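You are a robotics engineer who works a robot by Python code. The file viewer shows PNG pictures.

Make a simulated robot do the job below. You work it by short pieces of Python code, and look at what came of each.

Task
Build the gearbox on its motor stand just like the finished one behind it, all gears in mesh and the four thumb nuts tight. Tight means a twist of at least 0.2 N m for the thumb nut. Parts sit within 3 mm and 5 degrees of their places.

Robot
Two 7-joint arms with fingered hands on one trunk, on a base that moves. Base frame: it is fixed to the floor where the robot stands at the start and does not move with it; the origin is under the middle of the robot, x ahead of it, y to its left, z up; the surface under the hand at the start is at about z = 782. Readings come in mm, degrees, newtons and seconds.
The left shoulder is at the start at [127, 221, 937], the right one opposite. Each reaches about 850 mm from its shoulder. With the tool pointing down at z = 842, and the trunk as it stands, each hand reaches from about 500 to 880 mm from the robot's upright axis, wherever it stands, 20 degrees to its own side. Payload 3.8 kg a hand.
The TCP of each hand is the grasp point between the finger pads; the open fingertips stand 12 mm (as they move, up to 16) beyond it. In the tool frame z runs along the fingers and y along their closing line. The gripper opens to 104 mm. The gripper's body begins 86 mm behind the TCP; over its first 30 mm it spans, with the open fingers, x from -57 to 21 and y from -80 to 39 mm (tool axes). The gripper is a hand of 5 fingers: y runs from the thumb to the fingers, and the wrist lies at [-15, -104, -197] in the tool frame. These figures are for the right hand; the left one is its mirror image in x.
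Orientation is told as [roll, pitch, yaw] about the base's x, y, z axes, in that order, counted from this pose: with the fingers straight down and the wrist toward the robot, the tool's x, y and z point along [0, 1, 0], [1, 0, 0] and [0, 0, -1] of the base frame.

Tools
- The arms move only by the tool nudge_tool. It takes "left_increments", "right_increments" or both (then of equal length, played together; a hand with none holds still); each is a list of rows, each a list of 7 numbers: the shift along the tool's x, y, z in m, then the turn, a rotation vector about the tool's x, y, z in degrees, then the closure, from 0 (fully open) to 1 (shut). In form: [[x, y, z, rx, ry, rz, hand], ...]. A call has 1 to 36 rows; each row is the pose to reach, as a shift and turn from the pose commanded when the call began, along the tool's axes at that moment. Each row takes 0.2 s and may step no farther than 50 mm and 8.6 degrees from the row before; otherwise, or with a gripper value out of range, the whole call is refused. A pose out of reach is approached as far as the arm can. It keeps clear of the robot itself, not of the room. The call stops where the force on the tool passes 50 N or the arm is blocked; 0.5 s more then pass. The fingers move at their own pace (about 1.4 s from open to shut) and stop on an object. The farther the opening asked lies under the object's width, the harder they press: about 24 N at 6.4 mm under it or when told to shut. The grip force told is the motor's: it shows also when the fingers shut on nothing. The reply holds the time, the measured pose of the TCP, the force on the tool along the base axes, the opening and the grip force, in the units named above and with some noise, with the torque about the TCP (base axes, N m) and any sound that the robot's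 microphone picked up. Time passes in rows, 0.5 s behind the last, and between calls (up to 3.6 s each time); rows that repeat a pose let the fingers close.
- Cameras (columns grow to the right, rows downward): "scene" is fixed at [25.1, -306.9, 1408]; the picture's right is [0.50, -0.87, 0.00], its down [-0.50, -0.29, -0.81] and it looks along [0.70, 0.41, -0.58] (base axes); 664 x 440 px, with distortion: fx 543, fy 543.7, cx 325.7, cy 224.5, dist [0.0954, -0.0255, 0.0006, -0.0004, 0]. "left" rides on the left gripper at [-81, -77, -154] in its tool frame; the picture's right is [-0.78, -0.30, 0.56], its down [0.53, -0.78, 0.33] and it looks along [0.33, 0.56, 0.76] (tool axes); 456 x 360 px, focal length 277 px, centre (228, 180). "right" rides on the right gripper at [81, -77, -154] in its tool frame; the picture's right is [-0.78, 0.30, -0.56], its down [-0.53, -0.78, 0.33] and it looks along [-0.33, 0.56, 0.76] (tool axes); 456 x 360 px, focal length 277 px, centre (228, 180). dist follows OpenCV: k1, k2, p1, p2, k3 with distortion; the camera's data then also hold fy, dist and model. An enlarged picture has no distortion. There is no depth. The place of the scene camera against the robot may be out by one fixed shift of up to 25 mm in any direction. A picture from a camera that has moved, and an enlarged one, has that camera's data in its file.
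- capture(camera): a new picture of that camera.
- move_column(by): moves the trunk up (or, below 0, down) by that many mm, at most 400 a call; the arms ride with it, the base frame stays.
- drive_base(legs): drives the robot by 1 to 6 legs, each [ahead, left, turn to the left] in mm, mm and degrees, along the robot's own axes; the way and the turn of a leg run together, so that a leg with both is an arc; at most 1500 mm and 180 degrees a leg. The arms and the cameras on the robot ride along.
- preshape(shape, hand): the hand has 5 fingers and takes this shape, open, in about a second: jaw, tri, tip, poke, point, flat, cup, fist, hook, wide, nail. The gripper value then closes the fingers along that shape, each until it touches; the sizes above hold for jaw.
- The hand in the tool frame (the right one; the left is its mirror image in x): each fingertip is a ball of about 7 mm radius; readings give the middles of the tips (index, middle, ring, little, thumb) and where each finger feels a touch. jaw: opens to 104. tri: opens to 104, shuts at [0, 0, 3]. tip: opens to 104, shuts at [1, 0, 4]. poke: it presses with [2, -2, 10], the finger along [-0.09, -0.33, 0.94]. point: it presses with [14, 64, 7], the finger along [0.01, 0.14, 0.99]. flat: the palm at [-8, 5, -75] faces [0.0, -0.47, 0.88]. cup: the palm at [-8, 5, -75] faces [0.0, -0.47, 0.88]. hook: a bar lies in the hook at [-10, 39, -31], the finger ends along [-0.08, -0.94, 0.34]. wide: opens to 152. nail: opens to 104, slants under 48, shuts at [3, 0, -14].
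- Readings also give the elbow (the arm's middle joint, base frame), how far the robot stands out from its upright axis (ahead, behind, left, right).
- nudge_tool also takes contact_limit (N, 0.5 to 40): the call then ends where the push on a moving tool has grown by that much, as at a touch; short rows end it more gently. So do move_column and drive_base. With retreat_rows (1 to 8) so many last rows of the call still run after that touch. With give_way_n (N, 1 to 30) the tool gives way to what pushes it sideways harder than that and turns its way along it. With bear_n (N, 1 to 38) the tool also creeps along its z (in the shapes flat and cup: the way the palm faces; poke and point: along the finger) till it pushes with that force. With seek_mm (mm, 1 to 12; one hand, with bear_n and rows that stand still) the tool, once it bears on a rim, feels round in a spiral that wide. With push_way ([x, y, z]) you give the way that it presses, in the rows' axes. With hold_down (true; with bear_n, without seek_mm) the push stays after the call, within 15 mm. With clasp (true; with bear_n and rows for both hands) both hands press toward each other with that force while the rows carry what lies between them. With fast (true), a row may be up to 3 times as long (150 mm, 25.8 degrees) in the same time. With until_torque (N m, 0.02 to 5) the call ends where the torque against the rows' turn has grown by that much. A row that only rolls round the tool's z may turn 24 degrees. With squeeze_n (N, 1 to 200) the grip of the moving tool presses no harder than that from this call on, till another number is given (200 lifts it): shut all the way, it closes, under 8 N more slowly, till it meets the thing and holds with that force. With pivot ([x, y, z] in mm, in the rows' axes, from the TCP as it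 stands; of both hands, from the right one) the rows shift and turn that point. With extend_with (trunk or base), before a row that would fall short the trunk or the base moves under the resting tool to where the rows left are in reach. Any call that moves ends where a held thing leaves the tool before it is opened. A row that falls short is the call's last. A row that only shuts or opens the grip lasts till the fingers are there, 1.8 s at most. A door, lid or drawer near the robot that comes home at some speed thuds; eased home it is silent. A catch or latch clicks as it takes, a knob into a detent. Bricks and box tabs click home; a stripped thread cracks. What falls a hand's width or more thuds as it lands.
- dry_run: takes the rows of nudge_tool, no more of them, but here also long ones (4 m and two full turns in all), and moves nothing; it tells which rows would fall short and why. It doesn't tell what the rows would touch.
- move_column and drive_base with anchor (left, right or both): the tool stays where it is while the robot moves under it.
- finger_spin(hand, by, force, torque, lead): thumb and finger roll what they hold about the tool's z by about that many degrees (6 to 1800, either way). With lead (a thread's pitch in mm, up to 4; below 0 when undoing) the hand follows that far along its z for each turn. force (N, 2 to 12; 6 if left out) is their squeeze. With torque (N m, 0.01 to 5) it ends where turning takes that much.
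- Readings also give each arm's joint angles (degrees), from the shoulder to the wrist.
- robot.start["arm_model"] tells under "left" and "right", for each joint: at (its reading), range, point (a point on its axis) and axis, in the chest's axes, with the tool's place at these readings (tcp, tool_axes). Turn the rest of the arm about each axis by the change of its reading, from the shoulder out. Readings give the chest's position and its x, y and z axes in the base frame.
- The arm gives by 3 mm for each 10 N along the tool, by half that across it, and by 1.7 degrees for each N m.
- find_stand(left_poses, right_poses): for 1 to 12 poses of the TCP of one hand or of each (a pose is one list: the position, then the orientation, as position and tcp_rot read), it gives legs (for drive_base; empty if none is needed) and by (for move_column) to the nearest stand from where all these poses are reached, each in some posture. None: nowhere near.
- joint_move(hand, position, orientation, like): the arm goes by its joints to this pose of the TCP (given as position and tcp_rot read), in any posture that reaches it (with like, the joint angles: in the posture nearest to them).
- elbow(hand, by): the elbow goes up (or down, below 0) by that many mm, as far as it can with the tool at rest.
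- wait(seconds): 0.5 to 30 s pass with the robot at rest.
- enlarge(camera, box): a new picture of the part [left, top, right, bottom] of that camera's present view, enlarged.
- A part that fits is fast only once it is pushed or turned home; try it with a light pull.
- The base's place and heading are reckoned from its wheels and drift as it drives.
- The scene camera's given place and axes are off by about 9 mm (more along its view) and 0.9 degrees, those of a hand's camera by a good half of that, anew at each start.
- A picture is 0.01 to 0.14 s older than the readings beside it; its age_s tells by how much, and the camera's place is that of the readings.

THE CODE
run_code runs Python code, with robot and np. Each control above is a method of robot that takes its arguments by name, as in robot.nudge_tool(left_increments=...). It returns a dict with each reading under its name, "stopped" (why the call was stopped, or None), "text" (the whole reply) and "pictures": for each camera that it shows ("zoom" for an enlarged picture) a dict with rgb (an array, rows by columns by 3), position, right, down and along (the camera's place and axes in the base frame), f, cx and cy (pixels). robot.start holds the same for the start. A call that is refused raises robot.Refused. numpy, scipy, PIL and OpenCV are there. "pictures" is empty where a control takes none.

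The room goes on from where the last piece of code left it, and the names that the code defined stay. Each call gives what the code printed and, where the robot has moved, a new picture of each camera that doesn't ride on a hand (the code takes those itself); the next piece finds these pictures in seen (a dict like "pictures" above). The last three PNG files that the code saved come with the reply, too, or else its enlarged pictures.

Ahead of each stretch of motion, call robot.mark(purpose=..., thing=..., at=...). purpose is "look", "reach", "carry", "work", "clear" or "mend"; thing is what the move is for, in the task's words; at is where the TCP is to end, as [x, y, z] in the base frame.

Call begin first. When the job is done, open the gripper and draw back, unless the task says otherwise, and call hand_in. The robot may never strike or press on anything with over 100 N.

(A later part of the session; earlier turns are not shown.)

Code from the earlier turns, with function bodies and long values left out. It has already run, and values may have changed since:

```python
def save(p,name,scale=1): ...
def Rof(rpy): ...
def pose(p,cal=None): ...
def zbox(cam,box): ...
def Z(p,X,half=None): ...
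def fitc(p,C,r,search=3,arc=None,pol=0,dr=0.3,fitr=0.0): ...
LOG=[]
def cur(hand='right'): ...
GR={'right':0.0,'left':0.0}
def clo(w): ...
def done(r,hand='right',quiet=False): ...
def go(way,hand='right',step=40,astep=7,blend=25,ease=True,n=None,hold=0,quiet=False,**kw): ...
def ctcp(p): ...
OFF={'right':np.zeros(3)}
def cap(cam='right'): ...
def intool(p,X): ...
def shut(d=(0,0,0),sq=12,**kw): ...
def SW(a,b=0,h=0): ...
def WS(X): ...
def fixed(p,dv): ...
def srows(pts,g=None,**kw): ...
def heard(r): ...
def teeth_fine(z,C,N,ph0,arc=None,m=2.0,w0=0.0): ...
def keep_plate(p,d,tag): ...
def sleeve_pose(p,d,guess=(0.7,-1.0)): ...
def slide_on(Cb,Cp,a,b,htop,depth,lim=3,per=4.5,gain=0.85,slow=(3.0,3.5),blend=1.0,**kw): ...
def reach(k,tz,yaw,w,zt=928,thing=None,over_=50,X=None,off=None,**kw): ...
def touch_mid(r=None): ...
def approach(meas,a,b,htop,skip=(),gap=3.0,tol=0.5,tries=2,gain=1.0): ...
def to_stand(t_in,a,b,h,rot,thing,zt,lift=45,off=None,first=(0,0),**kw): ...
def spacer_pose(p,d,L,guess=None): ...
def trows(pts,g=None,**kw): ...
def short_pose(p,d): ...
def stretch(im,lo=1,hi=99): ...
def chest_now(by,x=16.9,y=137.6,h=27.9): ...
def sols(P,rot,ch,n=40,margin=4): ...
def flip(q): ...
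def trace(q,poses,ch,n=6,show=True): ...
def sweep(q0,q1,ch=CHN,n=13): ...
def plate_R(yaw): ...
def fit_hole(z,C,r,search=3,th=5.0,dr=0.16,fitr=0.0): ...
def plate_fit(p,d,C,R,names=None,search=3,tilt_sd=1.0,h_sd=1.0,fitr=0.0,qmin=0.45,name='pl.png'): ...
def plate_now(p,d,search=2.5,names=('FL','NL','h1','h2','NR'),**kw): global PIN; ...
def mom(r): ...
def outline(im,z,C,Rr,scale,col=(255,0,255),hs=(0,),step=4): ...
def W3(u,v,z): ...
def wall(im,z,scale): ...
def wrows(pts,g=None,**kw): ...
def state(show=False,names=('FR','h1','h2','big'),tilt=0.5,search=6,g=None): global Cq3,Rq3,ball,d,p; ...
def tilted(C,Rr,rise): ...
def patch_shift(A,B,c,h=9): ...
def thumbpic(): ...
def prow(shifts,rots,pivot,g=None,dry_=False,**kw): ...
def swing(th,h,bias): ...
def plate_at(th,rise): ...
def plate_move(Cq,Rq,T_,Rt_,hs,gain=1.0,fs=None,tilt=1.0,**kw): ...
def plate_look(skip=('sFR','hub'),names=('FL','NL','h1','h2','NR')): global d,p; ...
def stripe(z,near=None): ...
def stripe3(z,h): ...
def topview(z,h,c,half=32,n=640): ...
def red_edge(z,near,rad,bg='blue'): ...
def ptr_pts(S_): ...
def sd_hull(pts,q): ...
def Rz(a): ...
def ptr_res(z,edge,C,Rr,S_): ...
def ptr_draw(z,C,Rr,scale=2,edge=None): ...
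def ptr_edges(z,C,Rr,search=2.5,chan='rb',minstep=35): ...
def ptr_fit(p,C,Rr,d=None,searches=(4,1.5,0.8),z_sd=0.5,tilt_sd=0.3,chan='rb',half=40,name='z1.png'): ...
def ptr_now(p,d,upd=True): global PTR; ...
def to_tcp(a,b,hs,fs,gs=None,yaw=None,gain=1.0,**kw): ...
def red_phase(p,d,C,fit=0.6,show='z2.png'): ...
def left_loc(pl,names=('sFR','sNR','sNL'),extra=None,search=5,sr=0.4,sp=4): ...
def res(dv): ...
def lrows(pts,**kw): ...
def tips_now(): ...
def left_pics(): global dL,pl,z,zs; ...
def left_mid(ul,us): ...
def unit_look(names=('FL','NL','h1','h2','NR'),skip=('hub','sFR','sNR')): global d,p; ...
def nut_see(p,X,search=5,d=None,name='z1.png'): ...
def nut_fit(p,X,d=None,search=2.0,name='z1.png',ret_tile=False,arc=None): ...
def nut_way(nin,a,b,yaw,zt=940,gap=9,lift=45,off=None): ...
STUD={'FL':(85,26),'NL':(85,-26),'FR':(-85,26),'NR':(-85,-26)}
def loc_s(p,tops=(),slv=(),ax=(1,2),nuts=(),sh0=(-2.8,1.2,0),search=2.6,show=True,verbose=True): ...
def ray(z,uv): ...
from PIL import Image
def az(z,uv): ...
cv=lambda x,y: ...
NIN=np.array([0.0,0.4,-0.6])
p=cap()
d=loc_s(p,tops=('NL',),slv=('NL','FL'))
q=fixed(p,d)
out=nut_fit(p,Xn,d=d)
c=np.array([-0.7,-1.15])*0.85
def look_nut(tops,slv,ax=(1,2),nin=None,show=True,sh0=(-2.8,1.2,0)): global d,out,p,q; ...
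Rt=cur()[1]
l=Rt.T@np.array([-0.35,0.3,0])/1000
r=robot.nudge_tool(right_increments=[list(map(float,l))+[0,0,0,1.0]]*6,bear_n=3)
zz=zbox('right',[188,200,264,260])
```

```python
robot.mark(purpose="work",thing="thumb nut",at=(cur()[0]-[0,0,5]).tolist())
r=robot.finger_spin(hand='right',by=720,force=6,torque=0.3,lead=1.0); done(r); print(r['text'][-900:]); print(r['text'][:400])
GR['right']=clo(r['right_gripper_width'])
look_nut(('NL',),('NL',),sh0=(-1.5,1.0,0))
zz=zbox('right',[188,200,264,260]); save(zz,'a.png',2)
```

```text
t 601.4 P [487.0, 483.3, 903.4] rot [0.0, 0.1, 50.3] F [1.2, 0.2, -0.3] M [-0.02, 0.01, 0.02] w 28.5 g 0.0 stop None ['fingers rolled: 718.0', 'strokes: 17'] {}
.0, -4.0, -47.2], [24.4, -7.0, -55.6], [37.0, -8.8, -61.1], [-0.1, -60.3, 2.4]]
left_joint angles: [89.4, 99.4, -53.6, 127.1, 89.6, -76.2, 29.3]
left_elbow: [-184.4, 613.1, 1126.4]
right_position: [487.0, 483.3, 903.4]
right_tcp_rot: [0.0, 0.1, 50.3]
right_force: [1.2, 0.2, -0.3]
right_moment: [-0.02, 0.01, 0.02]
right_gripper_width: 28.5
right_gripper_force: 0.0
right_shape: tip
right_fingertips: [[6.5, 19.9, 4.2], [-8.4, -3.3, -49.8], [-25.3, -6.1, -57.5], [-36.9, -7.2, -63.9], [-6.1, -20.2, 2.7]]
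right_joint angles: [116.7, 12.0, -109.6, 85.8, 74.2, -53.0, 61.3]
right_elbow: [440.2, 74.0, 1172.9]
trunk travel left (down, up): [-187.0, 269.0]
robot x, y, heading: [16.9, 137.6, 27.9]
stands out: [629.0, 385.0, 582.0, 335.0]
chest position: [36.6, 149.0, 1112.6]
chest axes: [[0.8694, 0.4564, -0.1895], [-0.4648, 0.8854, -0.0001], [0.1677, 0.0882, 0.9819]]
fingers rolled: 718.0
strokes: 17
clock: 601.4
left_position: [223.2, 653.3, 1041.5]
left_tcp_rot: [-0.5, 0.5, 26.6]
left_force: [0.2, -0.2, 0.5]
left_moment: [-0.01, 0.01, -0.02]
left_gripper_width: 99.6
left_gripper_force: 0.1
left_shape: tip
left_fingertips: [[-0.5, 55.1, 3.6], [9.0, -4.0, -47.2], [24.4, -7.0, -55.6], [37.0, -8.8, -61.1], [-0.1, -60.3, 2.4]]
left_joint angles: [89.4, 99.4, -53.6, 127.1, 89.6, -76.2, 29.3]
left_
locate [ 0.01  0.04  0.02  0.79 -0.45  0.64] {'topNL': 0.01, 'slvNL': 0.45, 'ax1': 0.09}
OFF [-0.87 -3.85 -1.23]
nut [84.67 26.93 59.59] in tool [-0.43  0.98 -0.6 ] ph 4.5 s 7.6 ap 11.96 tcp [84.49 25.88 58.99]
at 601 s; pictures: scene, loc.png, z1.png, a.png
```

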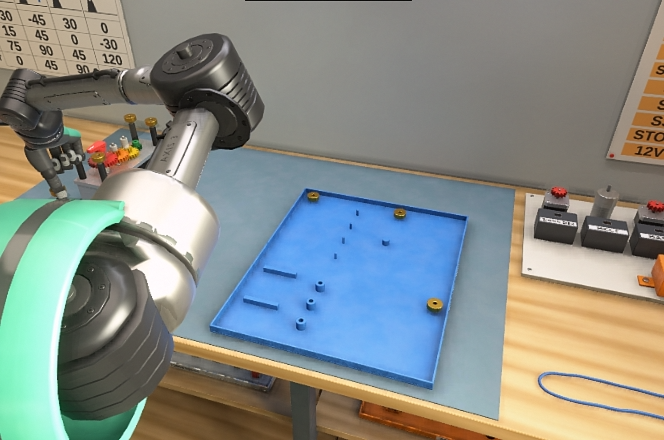

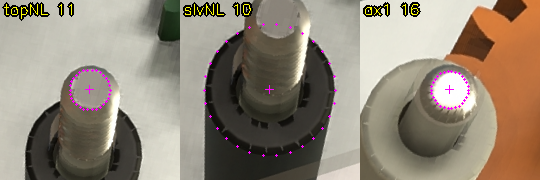

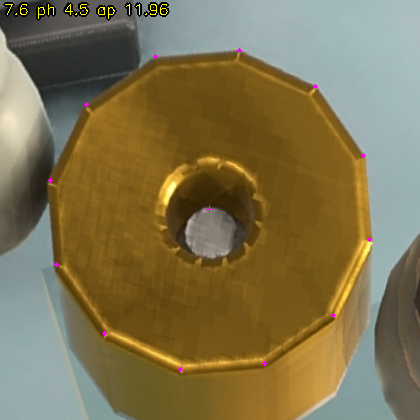

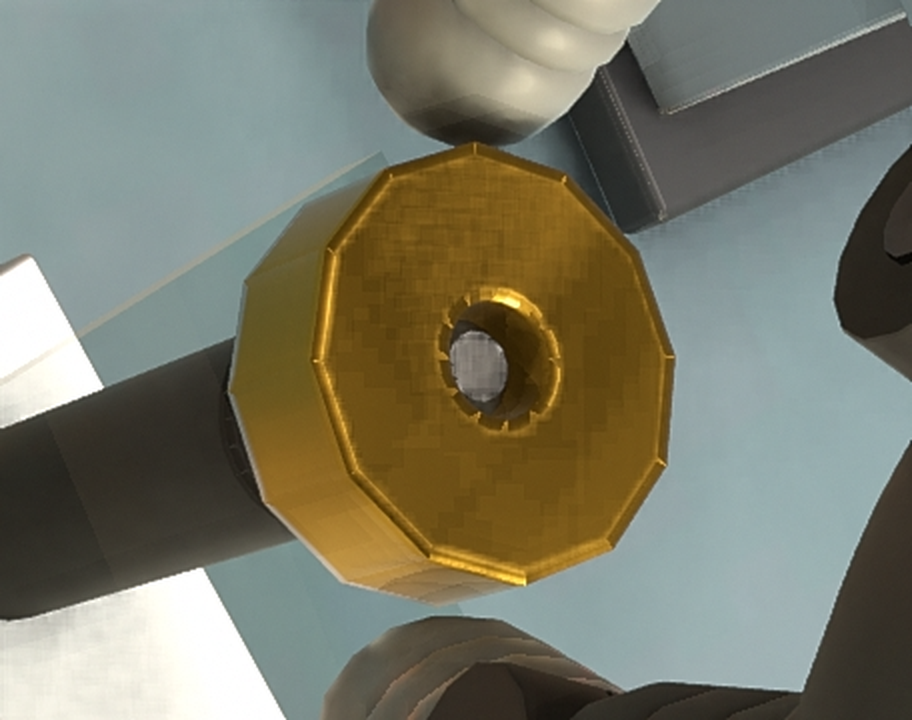

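```python
def nut_depth(k,verbose=True):
    """height of the nut's top from the stud top seen in its bore"""
    z=fixed(Z(p,SW(*STUD[k],58)),d); oc=pose(z)[1]; Cn=out[0]
    X0=Cn+(Cn-oc)/(oc-Cn)[2]*(Cn[2]-SW(0,0,57.35)[2])   # nut centre's ray at the stud top's level
    u=(oc-X0)[:2]; tn=np.linalg.norm(u)/(oc-X0)[2]; u=u/np.linalg.norm(u)
    C,rr,s=fitc(z,X0+np.r_[u*1.2,0],2.0,search=1.6,pol=-1,arc=(70,290))
    dep=((C-X0)[:2]@u)/tn
    if verbose: print('stud top at',WS(C),'score %.1f'%s,'nut top over stud top %.2f'%dep,'across %.2f'%np.cross(u,(C-X0)[:2]))
    return dep
nut_depth('FL')
def tail(r): print([l[:200] for l in r['text'].split('\n') if not l.startswith(('left_','right_','chest','stands','robot x','trunk','clock'))])
r=robot.finger_spin(hand='right',by=900,force=6,torque=0.3,lead=1.0); done(r); tail(r)
GR['right']=clo(r['right_gripper_width'])
look_nut(('NL',),('NL',),sh0=(-1.5,1.0,0)); nut_depth('FL')
save(p,'a.png',2)
```

```text
stud top at [84.99 26.33 57.35] score 15.1 nut top over stud top 3.13 across -0.17
t 676.0 P [502.4, 480.6, 902.4] rot [-0.5, 0.0, 67.0] F [0.8, -0.1, -0.7] M [0.01, 0.0, 0.01] w 43.6 g 0.1 stop it turns too hard, or the strokes slip, at about 0.15 N m ['fingers rolled: 701.0', 'strokes: 18', 'stopped: it turns too hard, or the strokes slip, at about 0.15 N m'] {}
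['fingers rolled: 701.0', 'strokes: 18', 'stopped: it turns too hard, or the strokes slip, at about 0.15 N m']
locate [-0.04  0.09  0.14  2.71  0.17  1.85] {'topNL': 0.02, 'slvNL': 0.56, 'ax1': 0.79}
OFF [-2.64 -2.24 -2.29]
nut [77.64 39.61 59.65] in tool [ 2.58  0.98 -0.63] ph 18.0 s 2.1 ap 12.12 tcp [75.22 40.96 59.05]
stud top at [77.36 41.78 57.35] score 4.3 nut top over stud top -0.62 across 0.44
at 676 s; pictures: scene, loc.png, z1.png, a.png
```

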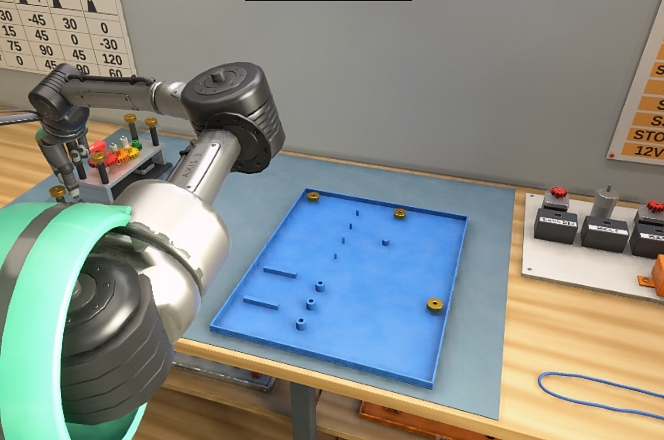

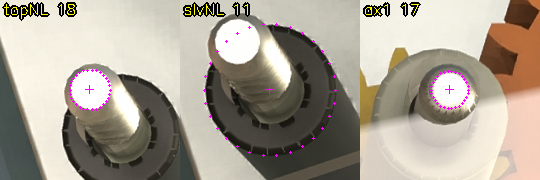

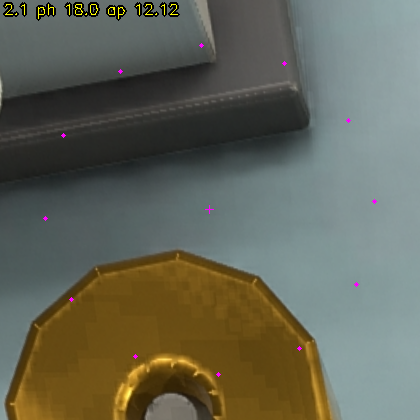

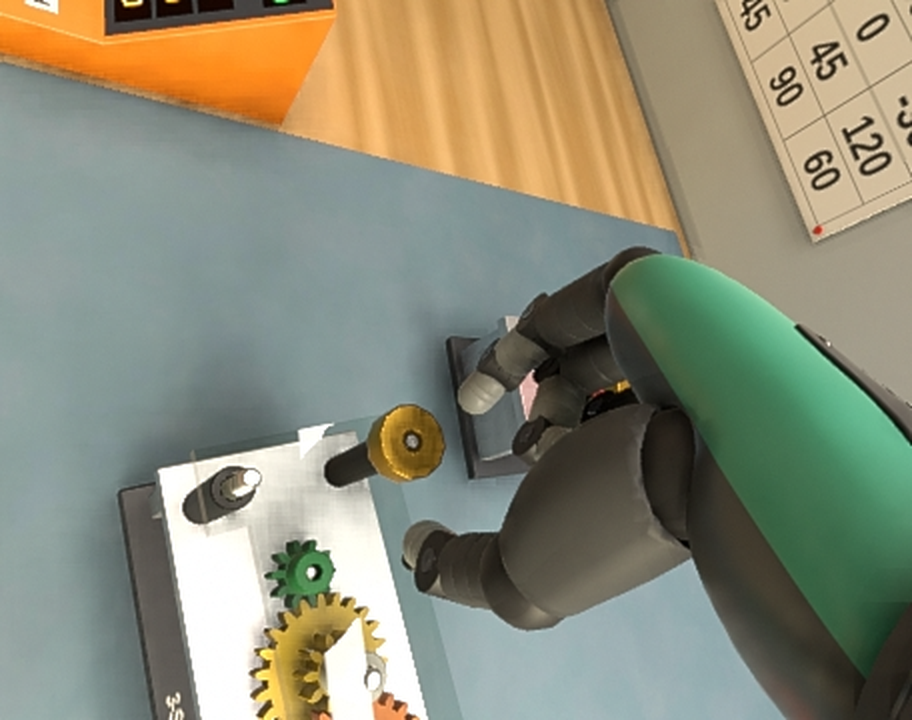

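```python
print(r['text'][r['text'].find('right_position'):])
d=loc_s(p,tops=('NL',),slv=('NL',),sh0=(-2.5,0,0)); q=fixed(p,d)
out=nut_fit(p,SW(85,26,58.4),d=d); print(WS(out[0]),out[1:]); nut_depth('FL')
s=cap('scene'); zs=Z(s,SW(85,26,52)); save(zs,'a.png',2)
pl=cap('left'); zl=Z(pl,SW(85,26,52)); save(zl,'b.png',2)
```

```text
right_position: [502.4, 480.6, 902.4]
right_tcp_rot: [-0.5, 0.0, 67.0]
right_force: [0.8, -0.1, -0.7]
right_moment: [0.01, 0.0, 0.01]
right_gripper_width: 43.6
right_gripper_force: 0.1
right_shape: tip
right_fingertips: [[-0.3, 28.1, 4.0], [-9.0, -4.9, -47.4], [-23.6, -7.3, -55.1], [-36.4, -8.3, -61.6], [-0.8, -28.7, 3.0]]
right_joint angles: [111.6, 16.9, -103.5, 82.8, 81.3, -48.5, 33.2]
right_elbow: [453.8, 53.8, 1144.6]
trunk travel left (down, up): [-184.0, 273.0]
robot x, y, heading: [16.9, 137.6, 27.9]
stands out: [649.0, 385.0, 582.0, 350.0]
chest position: [38.4, 150.1, 1109.2]
chest axes: [[0.8685, 0.456, -0.1943], [-0.4649, 0.8854, -0.0001], [0.172, 0.0904, 0.9809]]
fingers rolled: 701.0
strokes: 18
stopped: it turns too hard, or the strokes slip, at about 0.15 N m
locate [-0.04  0.09  0.14  2.79  0.06  1.55] {'topNL': 0.02, 'slvNL': 0.59, 'ax1': 0.83}
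[85.29 26.91 58.4 ] (np.float64(12.0), np.float32(7.6867557), 11.96)
stud top at [85.56 26.43 57.35] score 14.5 nut top over stud top 1.72 across -0.34
at 676 s; pictures: z1.png, a.png, b.png
```

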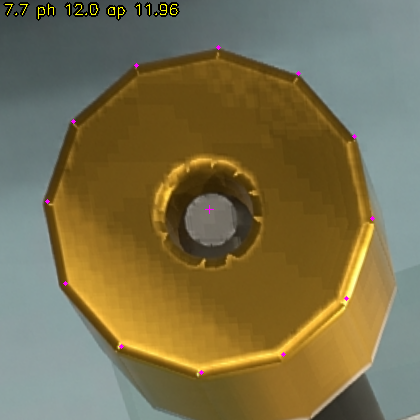

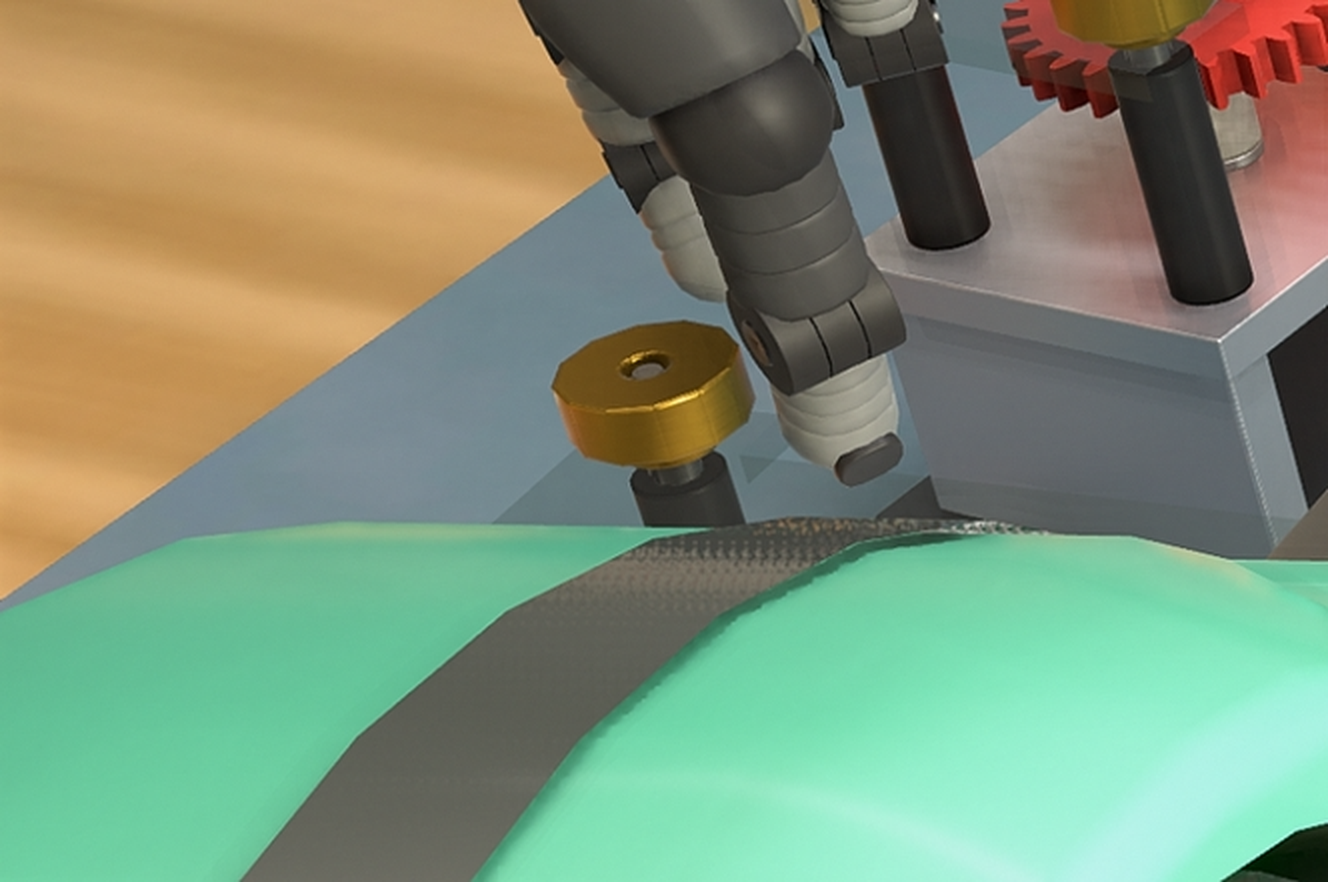

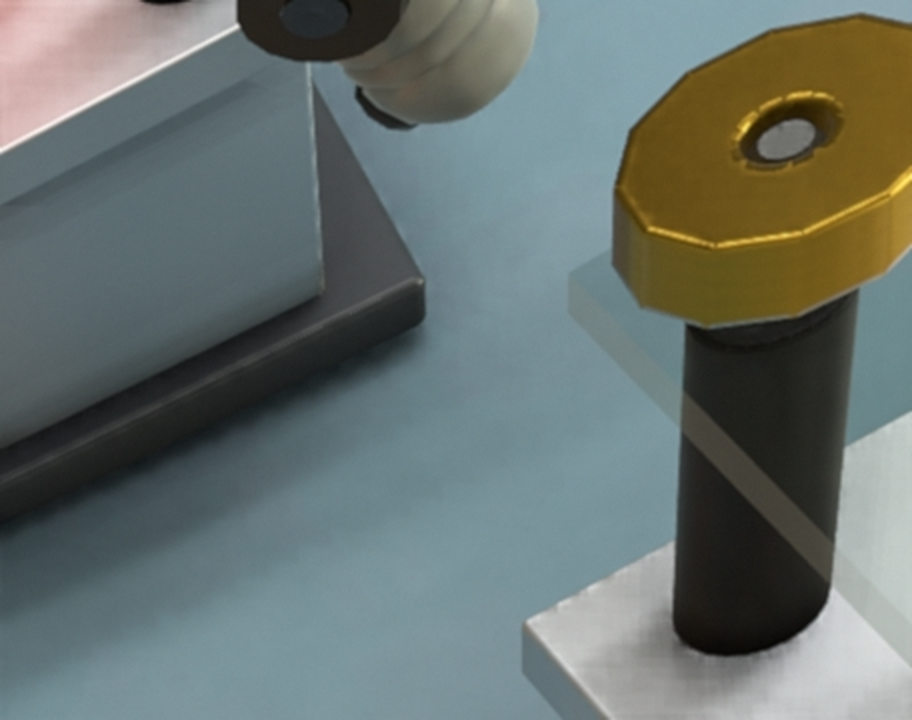

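```python
for L in LOG:
    if L.get('right_shape')=='tri':
        print(round(L['clock'],1),'w',L['right_gripper_width'],'g',L['right_gripper_force'],L['right_fingertips'],L.get('right_touch'))
```

```text
405.8 w 93.8 g 0.0 [[8.5, 59.5, 3.1], [-9.0, 51.2, 4.3], [-25.2, -5.9, -57.0], [-36.7, -8.5, -62.7], [1.3, -54.0, 3.0]] None
414.8 w 94.5 g 0.1 [[8.5, 59.5, 3.1], [-9.4, 59.4, 4.5], [-24.8, -7.1, -56.3], [-36.2, -8.1, -61.6], [0.3, -60.1, 1.3]] [None, None, None, None, [1.0, -61.4, 7.9]]
419.0 w 90.9 g 0.2 [[8.5, 59.5, 3.1], [-9.4, 59.4, 4.5], [-24.8, -7.1, -56.3], [-36.2, -8.1, -61.6], [-0.2, -55.1, 2.0]] [None, None, None, None, [4.1, -61.7, 9.9]]
423.3 w 90.9 g 0.1 [[8.5, 59.5, 3.1], [-9.4, 59.4, 4.5], [-24.8, -7.1, -56.3], [-36.2, -8.1, -61.6], [1.1, -55.1, 2.5]] [None, None, None, None, [5.0, -62.3, 8.9]]
428.4 w 88.9 g 0.1 [[8.5, 59.5, 3.1], [-9.4, 59.4, 4.5], [-24.8, -7.1, -56.3], [-36.2, -8.1, -61.6], [0.4, -52.1, 1.9]] [None, None, None, None, [2.7, -58.2, 9.8]]
433.5 w 95.6 g 0.0 [[8.5, 59.5, 3.1], [-9.4, 59.4, 4.5], [-24.8, -7.1, -56.3], [-36.2, -8.1, -61.6], [-0.3, -60.1, 1.1]] None
438.2 w 95.7 g 0.2 [[8.5, 59.5, 3.1], [-9.4, 59.4, 4.5], [-24.8, -7.1, -56.3], [-36.2, -8.1, -61.6], [0.4, -58.8, 2.3]] [None, None, None, None, [2.6, -65.2, 5.9]]
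441.4 w 96.9 g 0.1 [[8.5, 59.5, 3.1], [-9.4, 59.4, 4.5], [-24.8, -7.1, -56.3], [-36.2, -8.1, -61.6], [0.1, -57.8, 1.1]] [None, None, None, None, [3.0, -67.1, 4.1]]
443.9 w 96.9 g 0.2 [[8.5, 59.5, 3.1], [-9.4, 59.4, 4.5], [-24.8, -7.1, -56.3], [-36.2, -8.1, -61.6], [0.1, -57.8, 1.1]] [None, None, None, None, [4.3, -67.4, 5.0]]
450.4 w 96.9 g 0.0 [[8.5, 59.5, 3.1], [-9.4, 59.4, 4.5], [-24.8, -7.1, -56.3], [-36.2, -8.1, -61.6], [0.1, -57.8, 1.1]] [None, None, None, None, [4.0, -65.8, 4.6]]
457.2 w 99.2 g 0.1 [[8.5, 59.5, 3.1], [-9.4, 59.4, 4.5], [-24.8, -7.1, -56.3], [-36.2, -8.1, -61.6], [0.0, -60.5, 2.1]] None
460.3 w 65.9 g 0.1 [[8.8, 40.1, 4.1], [-9.5, 38.9, 4.1], [-24.9, -7.0, -55.2], [-37.4, -8.0, -62.0], [0.3, -40.1, 3.7]] None
462.3 w 61.7 g 0.0 [[9.5, 37.8, 3.6], [-8.2, 38.3, 3.7], [-24.9, -7.0, -55.2], [-36.2, -8.7, -61.7], [-0.2, -38.4, 3.7]] None
464.2 w 45.4 g 5.8 [[9.5, 28.8, 3.6], [-8.1, 29.8, 4.1], [-25.0, -7.5, -61.1], [-36.0, -7.7, -66.9], [-0.4, -30.3, 3.4]] [[9.2, 23.6, 3.6], [-8.4, 24.0, 3.9], None, None, [0.0, -25.9, 3.3]]
465.7 w 45.4 g 5.8 [[8.8, 28.7, 4.5], [-8.1, 29.8, 4.1], [-25.3, -5.0, -65.3], [-37.4, -4.6, -70.9], [1.4, -31.1, 3.1]] [[7.9, 24.0, 4.7], [-8.8, 24.1, 3.9], None, None, [0.5, -25.8, 3.0]]
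469.5 w 45.4 g 5.9 [[8.8, 28.7, 4.5], [-8.1, 29.8, 4.1], [-25.3, -5.0, -65.3], [-37.4, -4.6, -70.9], [1.4, -31.1, 3.1]] [[8.3, 23.6, 4.1], [-7.8, 24.1, 3.5], None, None, [0.4, -25.7, 2.9]]
470.8 w 45.4 g 6.3 [[8.8, 28.7, 4.5], [-8.1, 29.8, 4.1], [-25.3, -5.0, -65.3], [-37.4, -4.6, -70.9], [1.4, -31.1, 3.1]] [[8.5, 23.6, 4.4], [-7.9, 23.8, 4.3], None, None, [1.2, -26.3, 2.7]]
471.9 w 45.5 g 5.9 [[8.9, 29.2, 3.9], [-8.7, 28.7, 3.9], [-25.3, -5.0, -65.3], [-37.4, -4.6, -70.9], [1.0, -31.5, 3.1]] [[9.4, 24.2, 3.7], [-9.0, 24.0, 3.6], None, None, [1.2, -26.4, 3.1]]
474.3 w 44.9 g 5.7 [[8.9, 29.2, 3.9], [-8.2, 30.1, 4.0], [-25.3, -5.0, -65.3], [-37.4, -4.6, -70.9], [-0.5, -31.0, 2.9]] [[9.0, 24.1, 3.8], [-8.4, 24.1, 4.8], None, None, [0.2, -25.3, 4.3]]
477.6 w 44.2 g 6.0 [[8.9, 29.2, 3.9], [-9.4, 28.9, 3.6], [-24.8, -4.3, -65.7], [-37.4, -4.6, -70.9], [1.5, -31.5, 2.9]] [[8.6, 24.1, 4.3], [-8.9, 24.4, 4.0], None, None, [0.0, -25.7, 3.7]]
480.4 w 51.3 g 0.0 [[8.7, 32.6, 4.4], [-8.2, 33.1, 4.5], [-25.4, -6.8, -54.8], [-36.1, -7.8, -62.1], [0.2, -34.1, 3.1]] None
504.8 w 94.1 g 0.1 [[8.5, 58.4, 2.9], [-9.3, 52.2, 3.9], [-24.8, -7.5, -56.0], [-35.7, -8.4, -62.1], [-0.4, -58.6, 1.9]] None
506.8 w 63.8 g 0.1 [[8.4, 39.0, 3.8], [-9.3, 38.1, 4.2], [-25.2, -7.2, -55.3], [-35.8, -8.2, -61.0], [-0.3, -39.4, 3.6]] None
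508.1 w 60.9 g 0.0 [[8.6, 36.7, 4.0], [-8.7, 36.7, 3.8], [-25.2, -7.2, -55.3], [-37.0, -8.2, -61.8], [-0.3, -37.8, 3.2]] None
509.8 w 44.2 g 7.4 [[9.6, 28.8, 4.6], [-8.9, 28.9, 4.0], [-24.5, -7.3, -61.5], [-35.7, -7.3, -67.4], [0.4, -31.5, 3.8]] [[8.8, 24.2, 3.5], [-9.0, 23.9, 4.3], None, None, [0.5, -25.2, 2.9]]
511.3 w 43.8 g 7.0 [[9.6, 28.8, 4.6], [-8.9, 28.9, 4.0], [-25.3, -4.9, -65.9], [-37.1, -5.4, -71.8], [0.4, -31.5, 3.8]] [[8.1, 23.5, 3.9], [-9.6, 24.6, 4.2], None, None, [0.2, -26.1, 3.7]]
514.3 w 43.8 g 7.1 [[8.0, 28.6, 3.6], [-8.9, 28.9, 4.0], [-25.3, -4.9, -65.9], [-37.1, -5.4, -71.8], [0.4, -31.5, 3.8]] [[7.2, 24.5, 3.8], [-8.4, 24.1, 4.3], None, None, [0.1, -26.2, 2.9]]
515.3 w 43.8 g 6.8 [[8.0, 28.6, 3.6], [-8.9, 28.9, 4.0], [-25.3, -4.9, -65.9], [-37.1, -5.4, -71.8], [0.4, -31.5, 3.8]] [[8.2, 23.4, 3.5], [-9.4, 24.0, 4.0], None, None, [0.3, -26.4, 3.0]]
518.4 w 44.8 g 7.1 [[9.1, 27.3, 4.3], [-8.9, 27.8, 4.0], [-24.8, -3.8, -66.2], [-37.1, -5.4, -71.8], [-1.0, -33.4, 2.9]] [[9.3, 23.3, 3.9], [-8.8, 22.7, 4.1], None, None, [-0.9, -27.1, 3.2]]
519.9 w 45.1 g 7.1 [[9.1, 27.3, 4.3], [-8.9, 27.8, 4.0], [-24.8, -3.8, -66.2], [-37.1, -5.4, -71.8], [0.9, -32.4, 2.8]] [[8.8, 23.1, 4.7], [-8.8, 23.1, 4.7], None, None, [0.2, -26.9, 3.5]]
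524.2 w 44.8 g 7.3 [[9.1, 27.3, 4.3], [-8.9, 27.8, 4.0], [-24.8, -3.8, -66.2], [-37.1, -5.4, -71.8], [0.9, -32.4, 2.8]] [[8.7, 22.9, 3.8], [-9.3, 22.8, 4.0], None, None, [1.3, -27.0, 2.9]]
525.8 w 44.4 g 7.0 [[9.1, 27.3, 4.3], [-8.9, 27.8, 4.0], [-24.8, -3.8, -66.2], [-37.1, -5.4, -71.8], [0.6, -32.1, 2.7]] [[9.8, 24.5, 3.8], [-8.9, 23.1, 3.6], None, None, [0.5, -26.9, 3.5]]
527.5 w 44.4 g 6.9 [[9.1, 27.3, 4.3], [-8.9, 27.8, 4.0], [-24.8, -3.8, -66.2], [-37.1, -5.4, -71.8], [0.6, -32.1, 2.7]] [[9.6, 23.6, 4.3], [-8.9, 22.8, 4.2], None, None, [0.1, -26.8, 3.1]]
530.0 w 44.2 g 7.0 [[7.9, 28.6, 4.4], [-8.9, 27.8, 4.0], [-24.8, -3.8, -66.2], [-37.1, -5.4, -71.8], [0.1, -31.9, 3.2]] [[8.0, 23.4, 3.8], [-8.5, 23.4, 4.4], None, None, [1.7, -27.3, 2.9]]
532.9 w 43.9 g 7.1 [[7.9, 27.7, 4.6], [-8.9, 27.8, 4.0], [-24.8, -3.8, -66.2], [-37.1, -5.4, -71.8], [-0.1, -32.3, 3.1]] [[8.3, 22.1, 4.0], [-9.3, 22.8, 4.6], None, None, [0.0, -26.3, 3.3]]
536.1 w 43.9 g 7.8 [[8.6, 27.5, 3.5], [-8.2, 28.3, 3.3], [-24.8, -3.8, -66.2], [-37.1, -5.4, -71.8], [0.8, -32.1, 2.9]] [[9.5, 24.2, 4.3], [-7.7, 23.7, 3.8], None, None, [1.2, -26.1, 2.8]]
537.6 w 43.2 g 8.4 [[8.6, 27.5, 3.5], [-8.2, 28.3, 3.3], [-24.8, -3.8, -66.2], [-37.1, -5.4, -71.8], [0.8, -32.1, 2.9]] [[8.8, 22.8, 3.4], [-8.0, 22.6, 4.2], None, None, [0.4, -27.2, 3.1]]
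538.8 w 43.2 g 8.1 [[8.6, 27.5, 3.5], [-8.2, 28.3, 3.3], [-24.8, -3.8, -66.2], [-37.1, -5.4, -71.8], [0.8, -32.1, 2.9]] [[8.7, 22.4, 4.3], [-8.3, 22.6, 3.7], None, None, [1.4, -26.7, 2.8]]
540.8 w 43.2 g 7.5 [[8.6, 27.5, 3.5], [-8.2, 28.3, 3.3], [-24.8, -3.8, -66.2], [-37.1, -5.4, -71.8], [0.7, -32.1, 2.4]] [[9.0, 22.8, 3.9], [-8.8, 22.8, 3.8], None, None, [0.8, -26.7, 3.0]]
542.9 w 43.2 g 7.9 [[8.6, 27.5, 3.5], [-8.2, 28.3, 3.3], [-24.8, -3.8, -66.2], [-37.1, -5.4, -71.8], [0.7, -32.1, 2.4]] [[9.3, 23.2, 4.3], [-8.2, 24.0, 3.4], None, None, [0.7, -26.4, 2.6]]
544.5 w 43.2 g 7.6 [[8.6, 27.5, 3.5], [-8.2, 28.3, 3.3], [-24.8, -3.8, -66.2], [-37.1, -5.4, -71.8], [0.7, -32.1, 2.4]] [[9.2, 22.8, 3.8], [-8.6, 23.3, 4.0], None, None, [-0.2, -26.8, 2.9]]
545.5 w 43.2 g 7.5 [[8.6, 27.5, 3.5], [-8.2, 28.3, 3.3], [-24.8, -3.8, -66.2], [-37.1, -5.4, -71.8], [0.7, -32.1, 2.4]] [[8.8, 22.9, 4.1], [-7.8, 23.4, 4.5], None, None, [-0.4, -26.5, 2.7]]
547.6 w 43.2 g 7.8 [[8.6, 27.5, 3.5], [-8.2, 28.3, 3.3], [-24.8, -3.8, -66.2], [-37.1, -5.4, -71.8], [0.7, -32.1, 2.4]] [[8.8, 22.8, 4.2], [-8.0, 23.2, 4.9], None, None, [0.4, -27.5, 3.2]]
550.3 w 49.8 g 0.1 [[7.5, 31.5, 4.0], [-7.8, 32.2, 5.6], [-24.9, -6.9, -54.8], [-36.1, -8.3, -61.6], [0.0, -32.3, 3.2]] None
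at 676 s; pictures: none, as the robot has not moved
```

```python
T,Rt=ctcp(q); Xn=SW(85.5,26.5,58.6); sh=Xn-T; print(sh, intool(q,Xn))
P0=cur()[0]; Pn=P0+[sh[0],sh[1],0]-Rof([0,0,72])@np.array([0.1,-0.2,0]); Pn[2]=902.0
robot.mark(purpose="mend",thing="thumb nut",at=Pn.tolist())
r=go([(P0*0.7+Pn*0.3+[0,0,8],None),(Pn+[0,0,15],72)],n=3,blend=5)
r=robot.preshape(shape='tri',hand='right'); done(r); GR['right']=0.0
print(r['right_fingertips'])
p=cap(); d=loc_s(p,tops=('NL',),slv=('NL',),sh0=(-2.5,0,0)); q=fixed(p,d); print(OFF)
out=nut_fit(p,SW(85,26,58.6),d=d); print(WS(out[0]),out[1:],'in tool',intool(q,out[0]),'tcp',WS(ctcp(q)[0])); nut_depth('FL')
save(p,'a.png',2)
```

```text
[-16.76   5.48  -0.75] [17.59 -1.38  0.58]
t 677.0 P [486.2, 485.4, 918.0] rot [0.2, 0.0, 72.3] F [0.2, 0.1, -0.4] M [-0.01, -0.03, 0.0] w 43.6 g 0.1 stop None ["right joints allow a turn about the tool's z of: [110.0, -70.0]"] {"right joints allow a turn about the tool's z of": [110.0, -70.0]}
t 677.9 P [486.0, 485.4, 918.3] rot [0.3, -0.1, 72.2] F [-0.1, -1.3, 0.0] M [0.01, 0.01, 0.0] w 98.3 g 0.1 stop None [] {}
[[8.5, 56.0, 3.7], [-9.2, 56.8, 4.4], [-23.6, -7.3, -55.1], [-36.4, -8.3, -61.6], [0.7, -55.1, 3.2]]
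locate [-0.07  0.09  0.17  3.22 -0.17 -0.45] {'topNL': 0.03, 'slvNL': 0.67, 'ax1': 0.75}
{'right': array([-2.19, -2.21, -0.99])}
[85.39 26.59 58.6 ] (np.float64(12.0), np.float32(7.6349134), 11.96) in tool [ 0.05  0.65 15.05] tcp [84.84 26.31 73.65]
stud top at [85.42 26.25 57.35] score 19.3 nut top over stud top 1.75 across -0.08
at 678 s; pictures: scene, loc.png, z1.png, a.png
```

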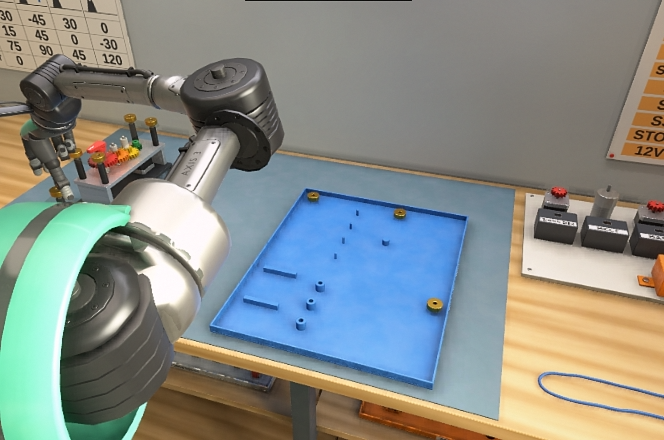

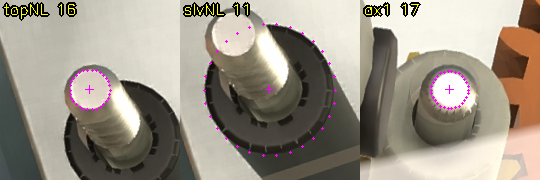

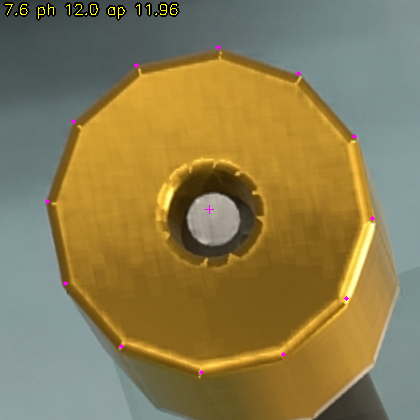

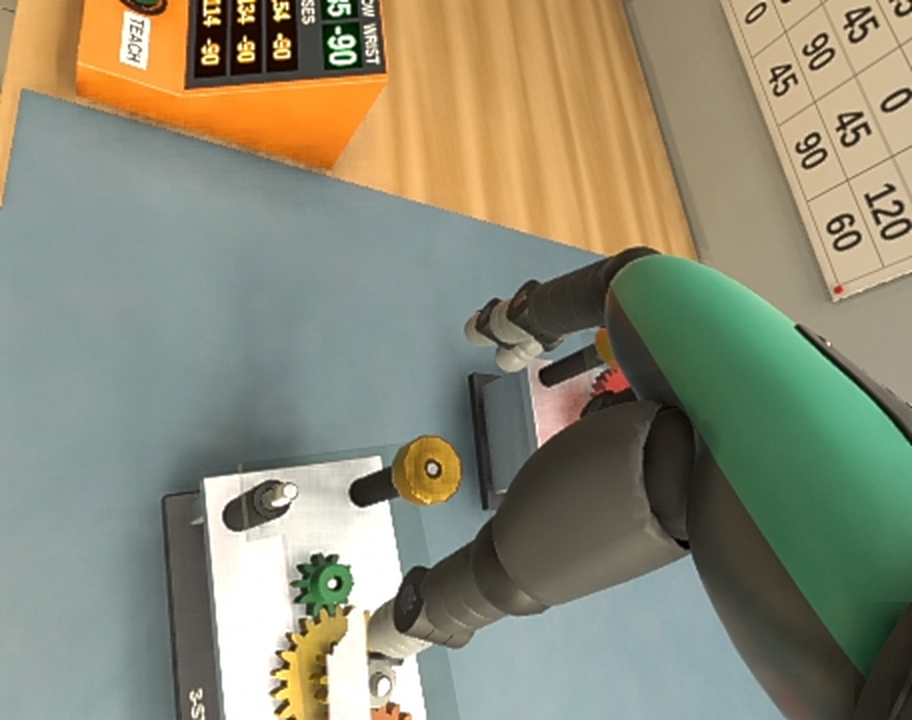

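```python
robot.mark(purpose="reach",thing="thumb nut",at=(cur()[0]-[0,0,15.2]).tolist())
g_=clo(33)
r=trows([(0,0.6,1.5,g_),(0,0.6,4,g_),(0,0.6,7,g_),(0,0.6,10,g_),(0,0.6,13,g_),(0,0.6,15.2,g_)],contact_limit=3)
print(r['right_fingertips'])
def look_on(k,tops,slv,ax=(1,2),sh0=(-2.5,0,0),h=58.7,show=True):
    global p,d,q,out
    p=cap(); d=loc_s(p,tops=tops,slv=slv,ax=ax,sh0=sh0,show=show); q=fixed(p,d)
    out=nut_fit(p,SW(*STUD[k],h),d=d); print('nut',WS(out[0]),'ph %.1f s %.1f ap %.2f'%out[1:4],'in tool',intool(q,out[0]),'tcp',WS(ctcp(q)[0]),'OFF',OFF['right'])
    return nut_depth(k)
look_on('FL',('NL',),('NL',),show=False)
save(p,'a.png',2)
```

```text
t 679.6 P [486.1, 486.1, 901.9] rot [0.3, -0.1, 72.2] F [0.7, 0.2, 0.0] M [0.02, -0.02, 0.01] w 32.7 g 0.1 stop None ["right joints allow a turn about the tool's z of: [110.0, -70.0]"] {"right joints allow a turn about the tool's z of": [110.0, -70.0]}
[[9.5, 22.9, 4.1], [-8.3, 23.4, 4.3], [-25.1, -7.3, -55.4], [-36.3, -8.3, -62.0], [0.4, -23.9, 2.9]]
locate [-0.01  0.07 -0.02  2.2   0.62  0.57] {'topNL': 0.02, 'slvNL': 0.55}
nut [85.63 25.95 58.7 ] ph 12.0 s 7.2 ap 12.04 in tool [-0.2  -1.04 -2.43] tcp [86.61 26.37 56.27] OFF [-1.6  -3.22 -0.01]
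stud top at [85.61 25.75 57.35] score 14.3 nut top over stud top 1.62 across -0.00
at 680 s; pictures: scene, z1.png, a.png
```

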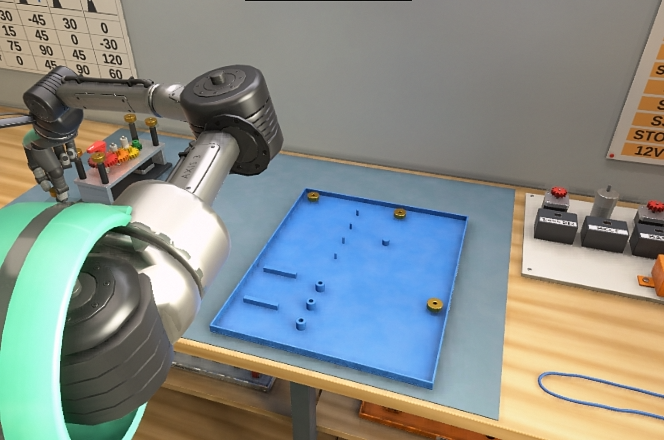

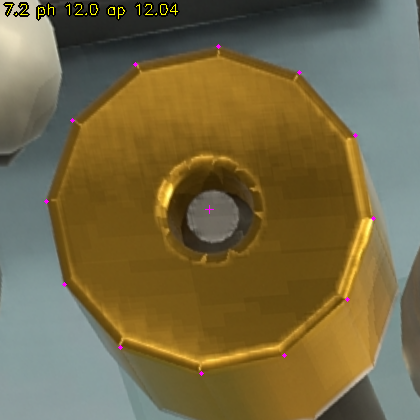

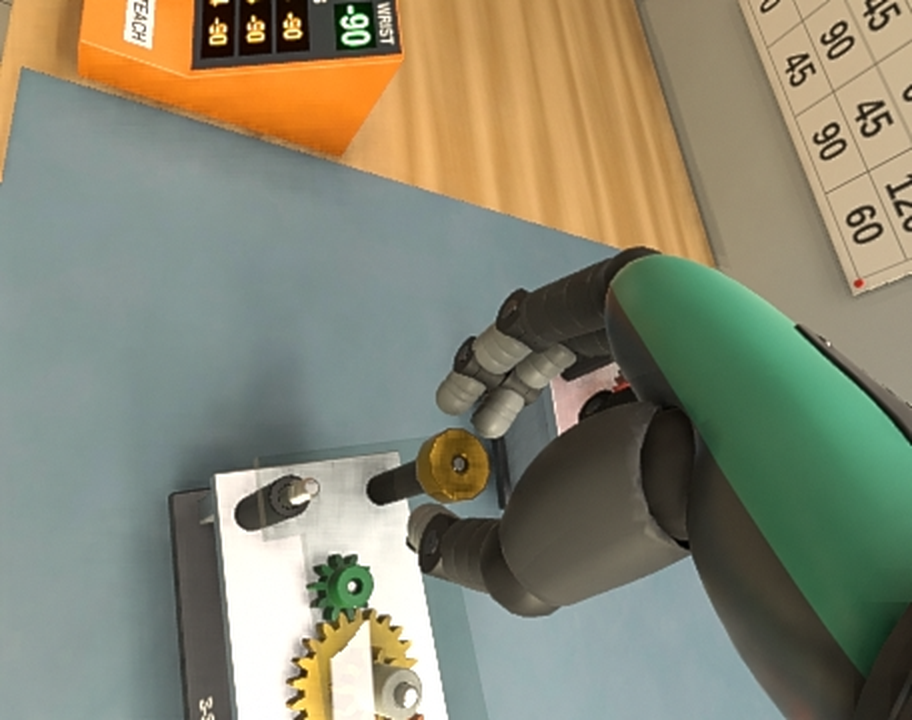

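```python
r=shut(sq=24); print(r['right_fingertips'])
look_on('FL',('NL',),('NL',),show=False)
zz=zbox('right',[178,185,284,270]); save(zz,'a.png',2)
```

```text
t 681.1 P [484.5, 486.1, 900.1] rot [0.3, 0.0, 72.3] F [-0.8, -1.4, -0.2] M [0.0, 0.05, 0.0] w 12.7 g 23.8 stop None ["right joints allow a turn about the tool's z of: [110.0, -70.0]"] {'right_mean force': [-0.52, -0.62, 0.24], 'right_touch': [[5.9, 10.0, 3.3], [-5.8, 10.8, 2.8], None, None, [0.7, -11.6, 3.8]], "right joints allow a turn about the tool's z of": [110.0, -70.0]}
[[9.0, 13.8, 4.0], [-8.2, 13.9, 2.8], [-24.6, -8.0, -60.3], [-35.9, -8.1, -65.3], [0.7, -16.1, 3.4]]
locate [-0.07  0.08  0.15  3.12  0.05 -0.28] {'topNL': 0.03, 'slvNL': 0.68, 'ax1': 0.69}
nut [85.36 26.65 58.7 ] ph 11.0 s 5.3 ap 11.88 in tool [-1.39  0.71 -0.91] tcp [85.58 25.1  57.8 ] OFF [-2.31 -1.85 -3.34]
stud top at [85.47 26.45 57.35] score 14.9 nut top over stud top 1.59 across -0.13
at 681 s; pictures: scene, z1.png, a.png
```

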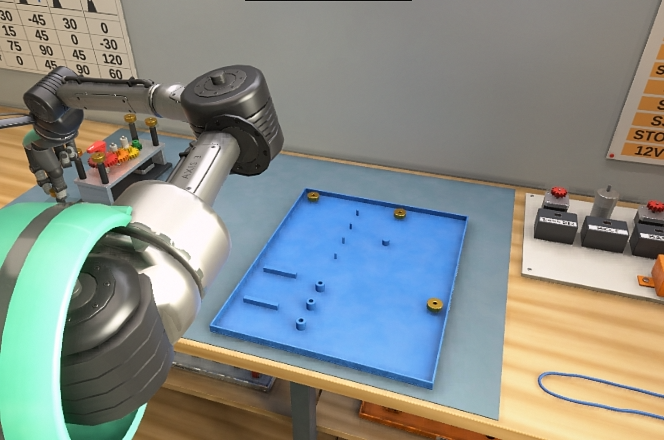

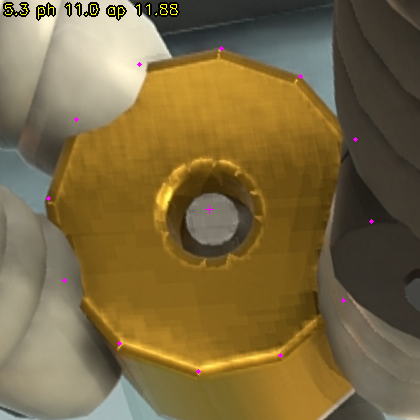

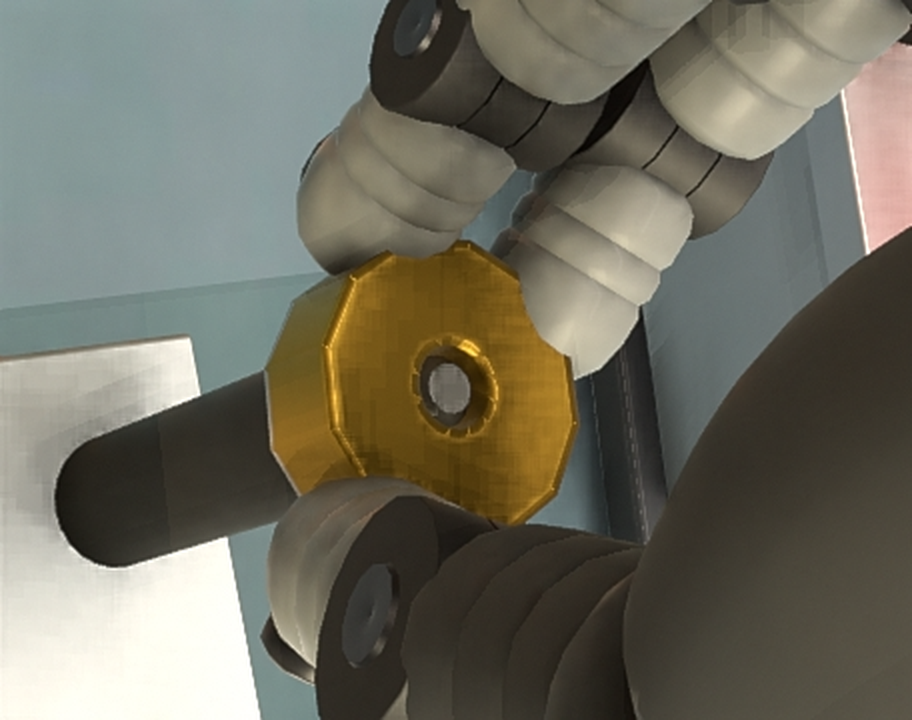

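```python
pl0=cap('left'); zl0=zbox('left',[380,0,456,60]); zl0b=zbox('left',[380,60,456,120])
def twist(total,per=2.5,tq=0.28,g=1.0,**kw):
    n=int(round(total/per)); rows=[[0,0,0,0,0,float(per*(i+1)),g] for i in range(n)]
    r=robot.nudge_tool(right_increments=rows,until_torque=tq,**kw); GR['right']=g; done(r); heard(r); print(r['right_fingertips']); return r
robot.mark(purpose="work",thing="thumb nut",at=cur()[0].tolist())
r=twist(30)
look_on('FL',('NL',),('NL',),show=False)
zz=zbox('right',[178,185,284,270]); save(zz,'a.png',2)
pl1=cap('left'); zl1=zbox('left',[380,0,456,60]); zl1b=zbox('left',[380,60,456,120])
Image.fromarray(np.vstack([np.hstack([zl0['rgb'],zl1['rgb']]),np.hstack([zl0b['rgb'],zl1b['rgb']])])).save('b.png')
```

```text
t 685.8 P [487.1, 484.3, 902.0] rot [0.3, -0.2, 42.6] F [0.4, -3.6, 0.7] M [0.0, 0.03, 0.29] w 12.1 g 23.9 stop None ["right joints allow a turn about the tool's z of: [80.0, -100.0]"] {'right_touch': [[8.7, 9.1, 3.9], [-6.6, 8.9, 2.7], None, None, [0.3, -13.0, 1.9]], "right joints allow a turn about the tool's z of": [80.0, -100.0]}
[]
[[10.1, 13.8, 4.4], [-8.4, 12.2, 2.1], [-25.5, -4.6, -65.6], [-37.0, -5.8, -70.1], [0.2, -17.2, 2.6]]
locate [-0.05  0.08  0.12  1.6  -0.82  0.55] {'topNL': 0.03, 'slvNL': 0.67, 'ax1': 0.8}
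nut [85.12 26.46 58.7 ] ph 28.5 s 5.5 ap 11.88 in tool [ 0.95  0.31 -0.94] tcp [84.13 26.58 57.75] OFF [-1.55 -2.72 -1.39]
stud top at [85.17 26.2  57.35] score 17.0 nut top over stud top 1.70 across 0.04
at 686 s; pictures: scene, z1.png, a.png, b.png
```

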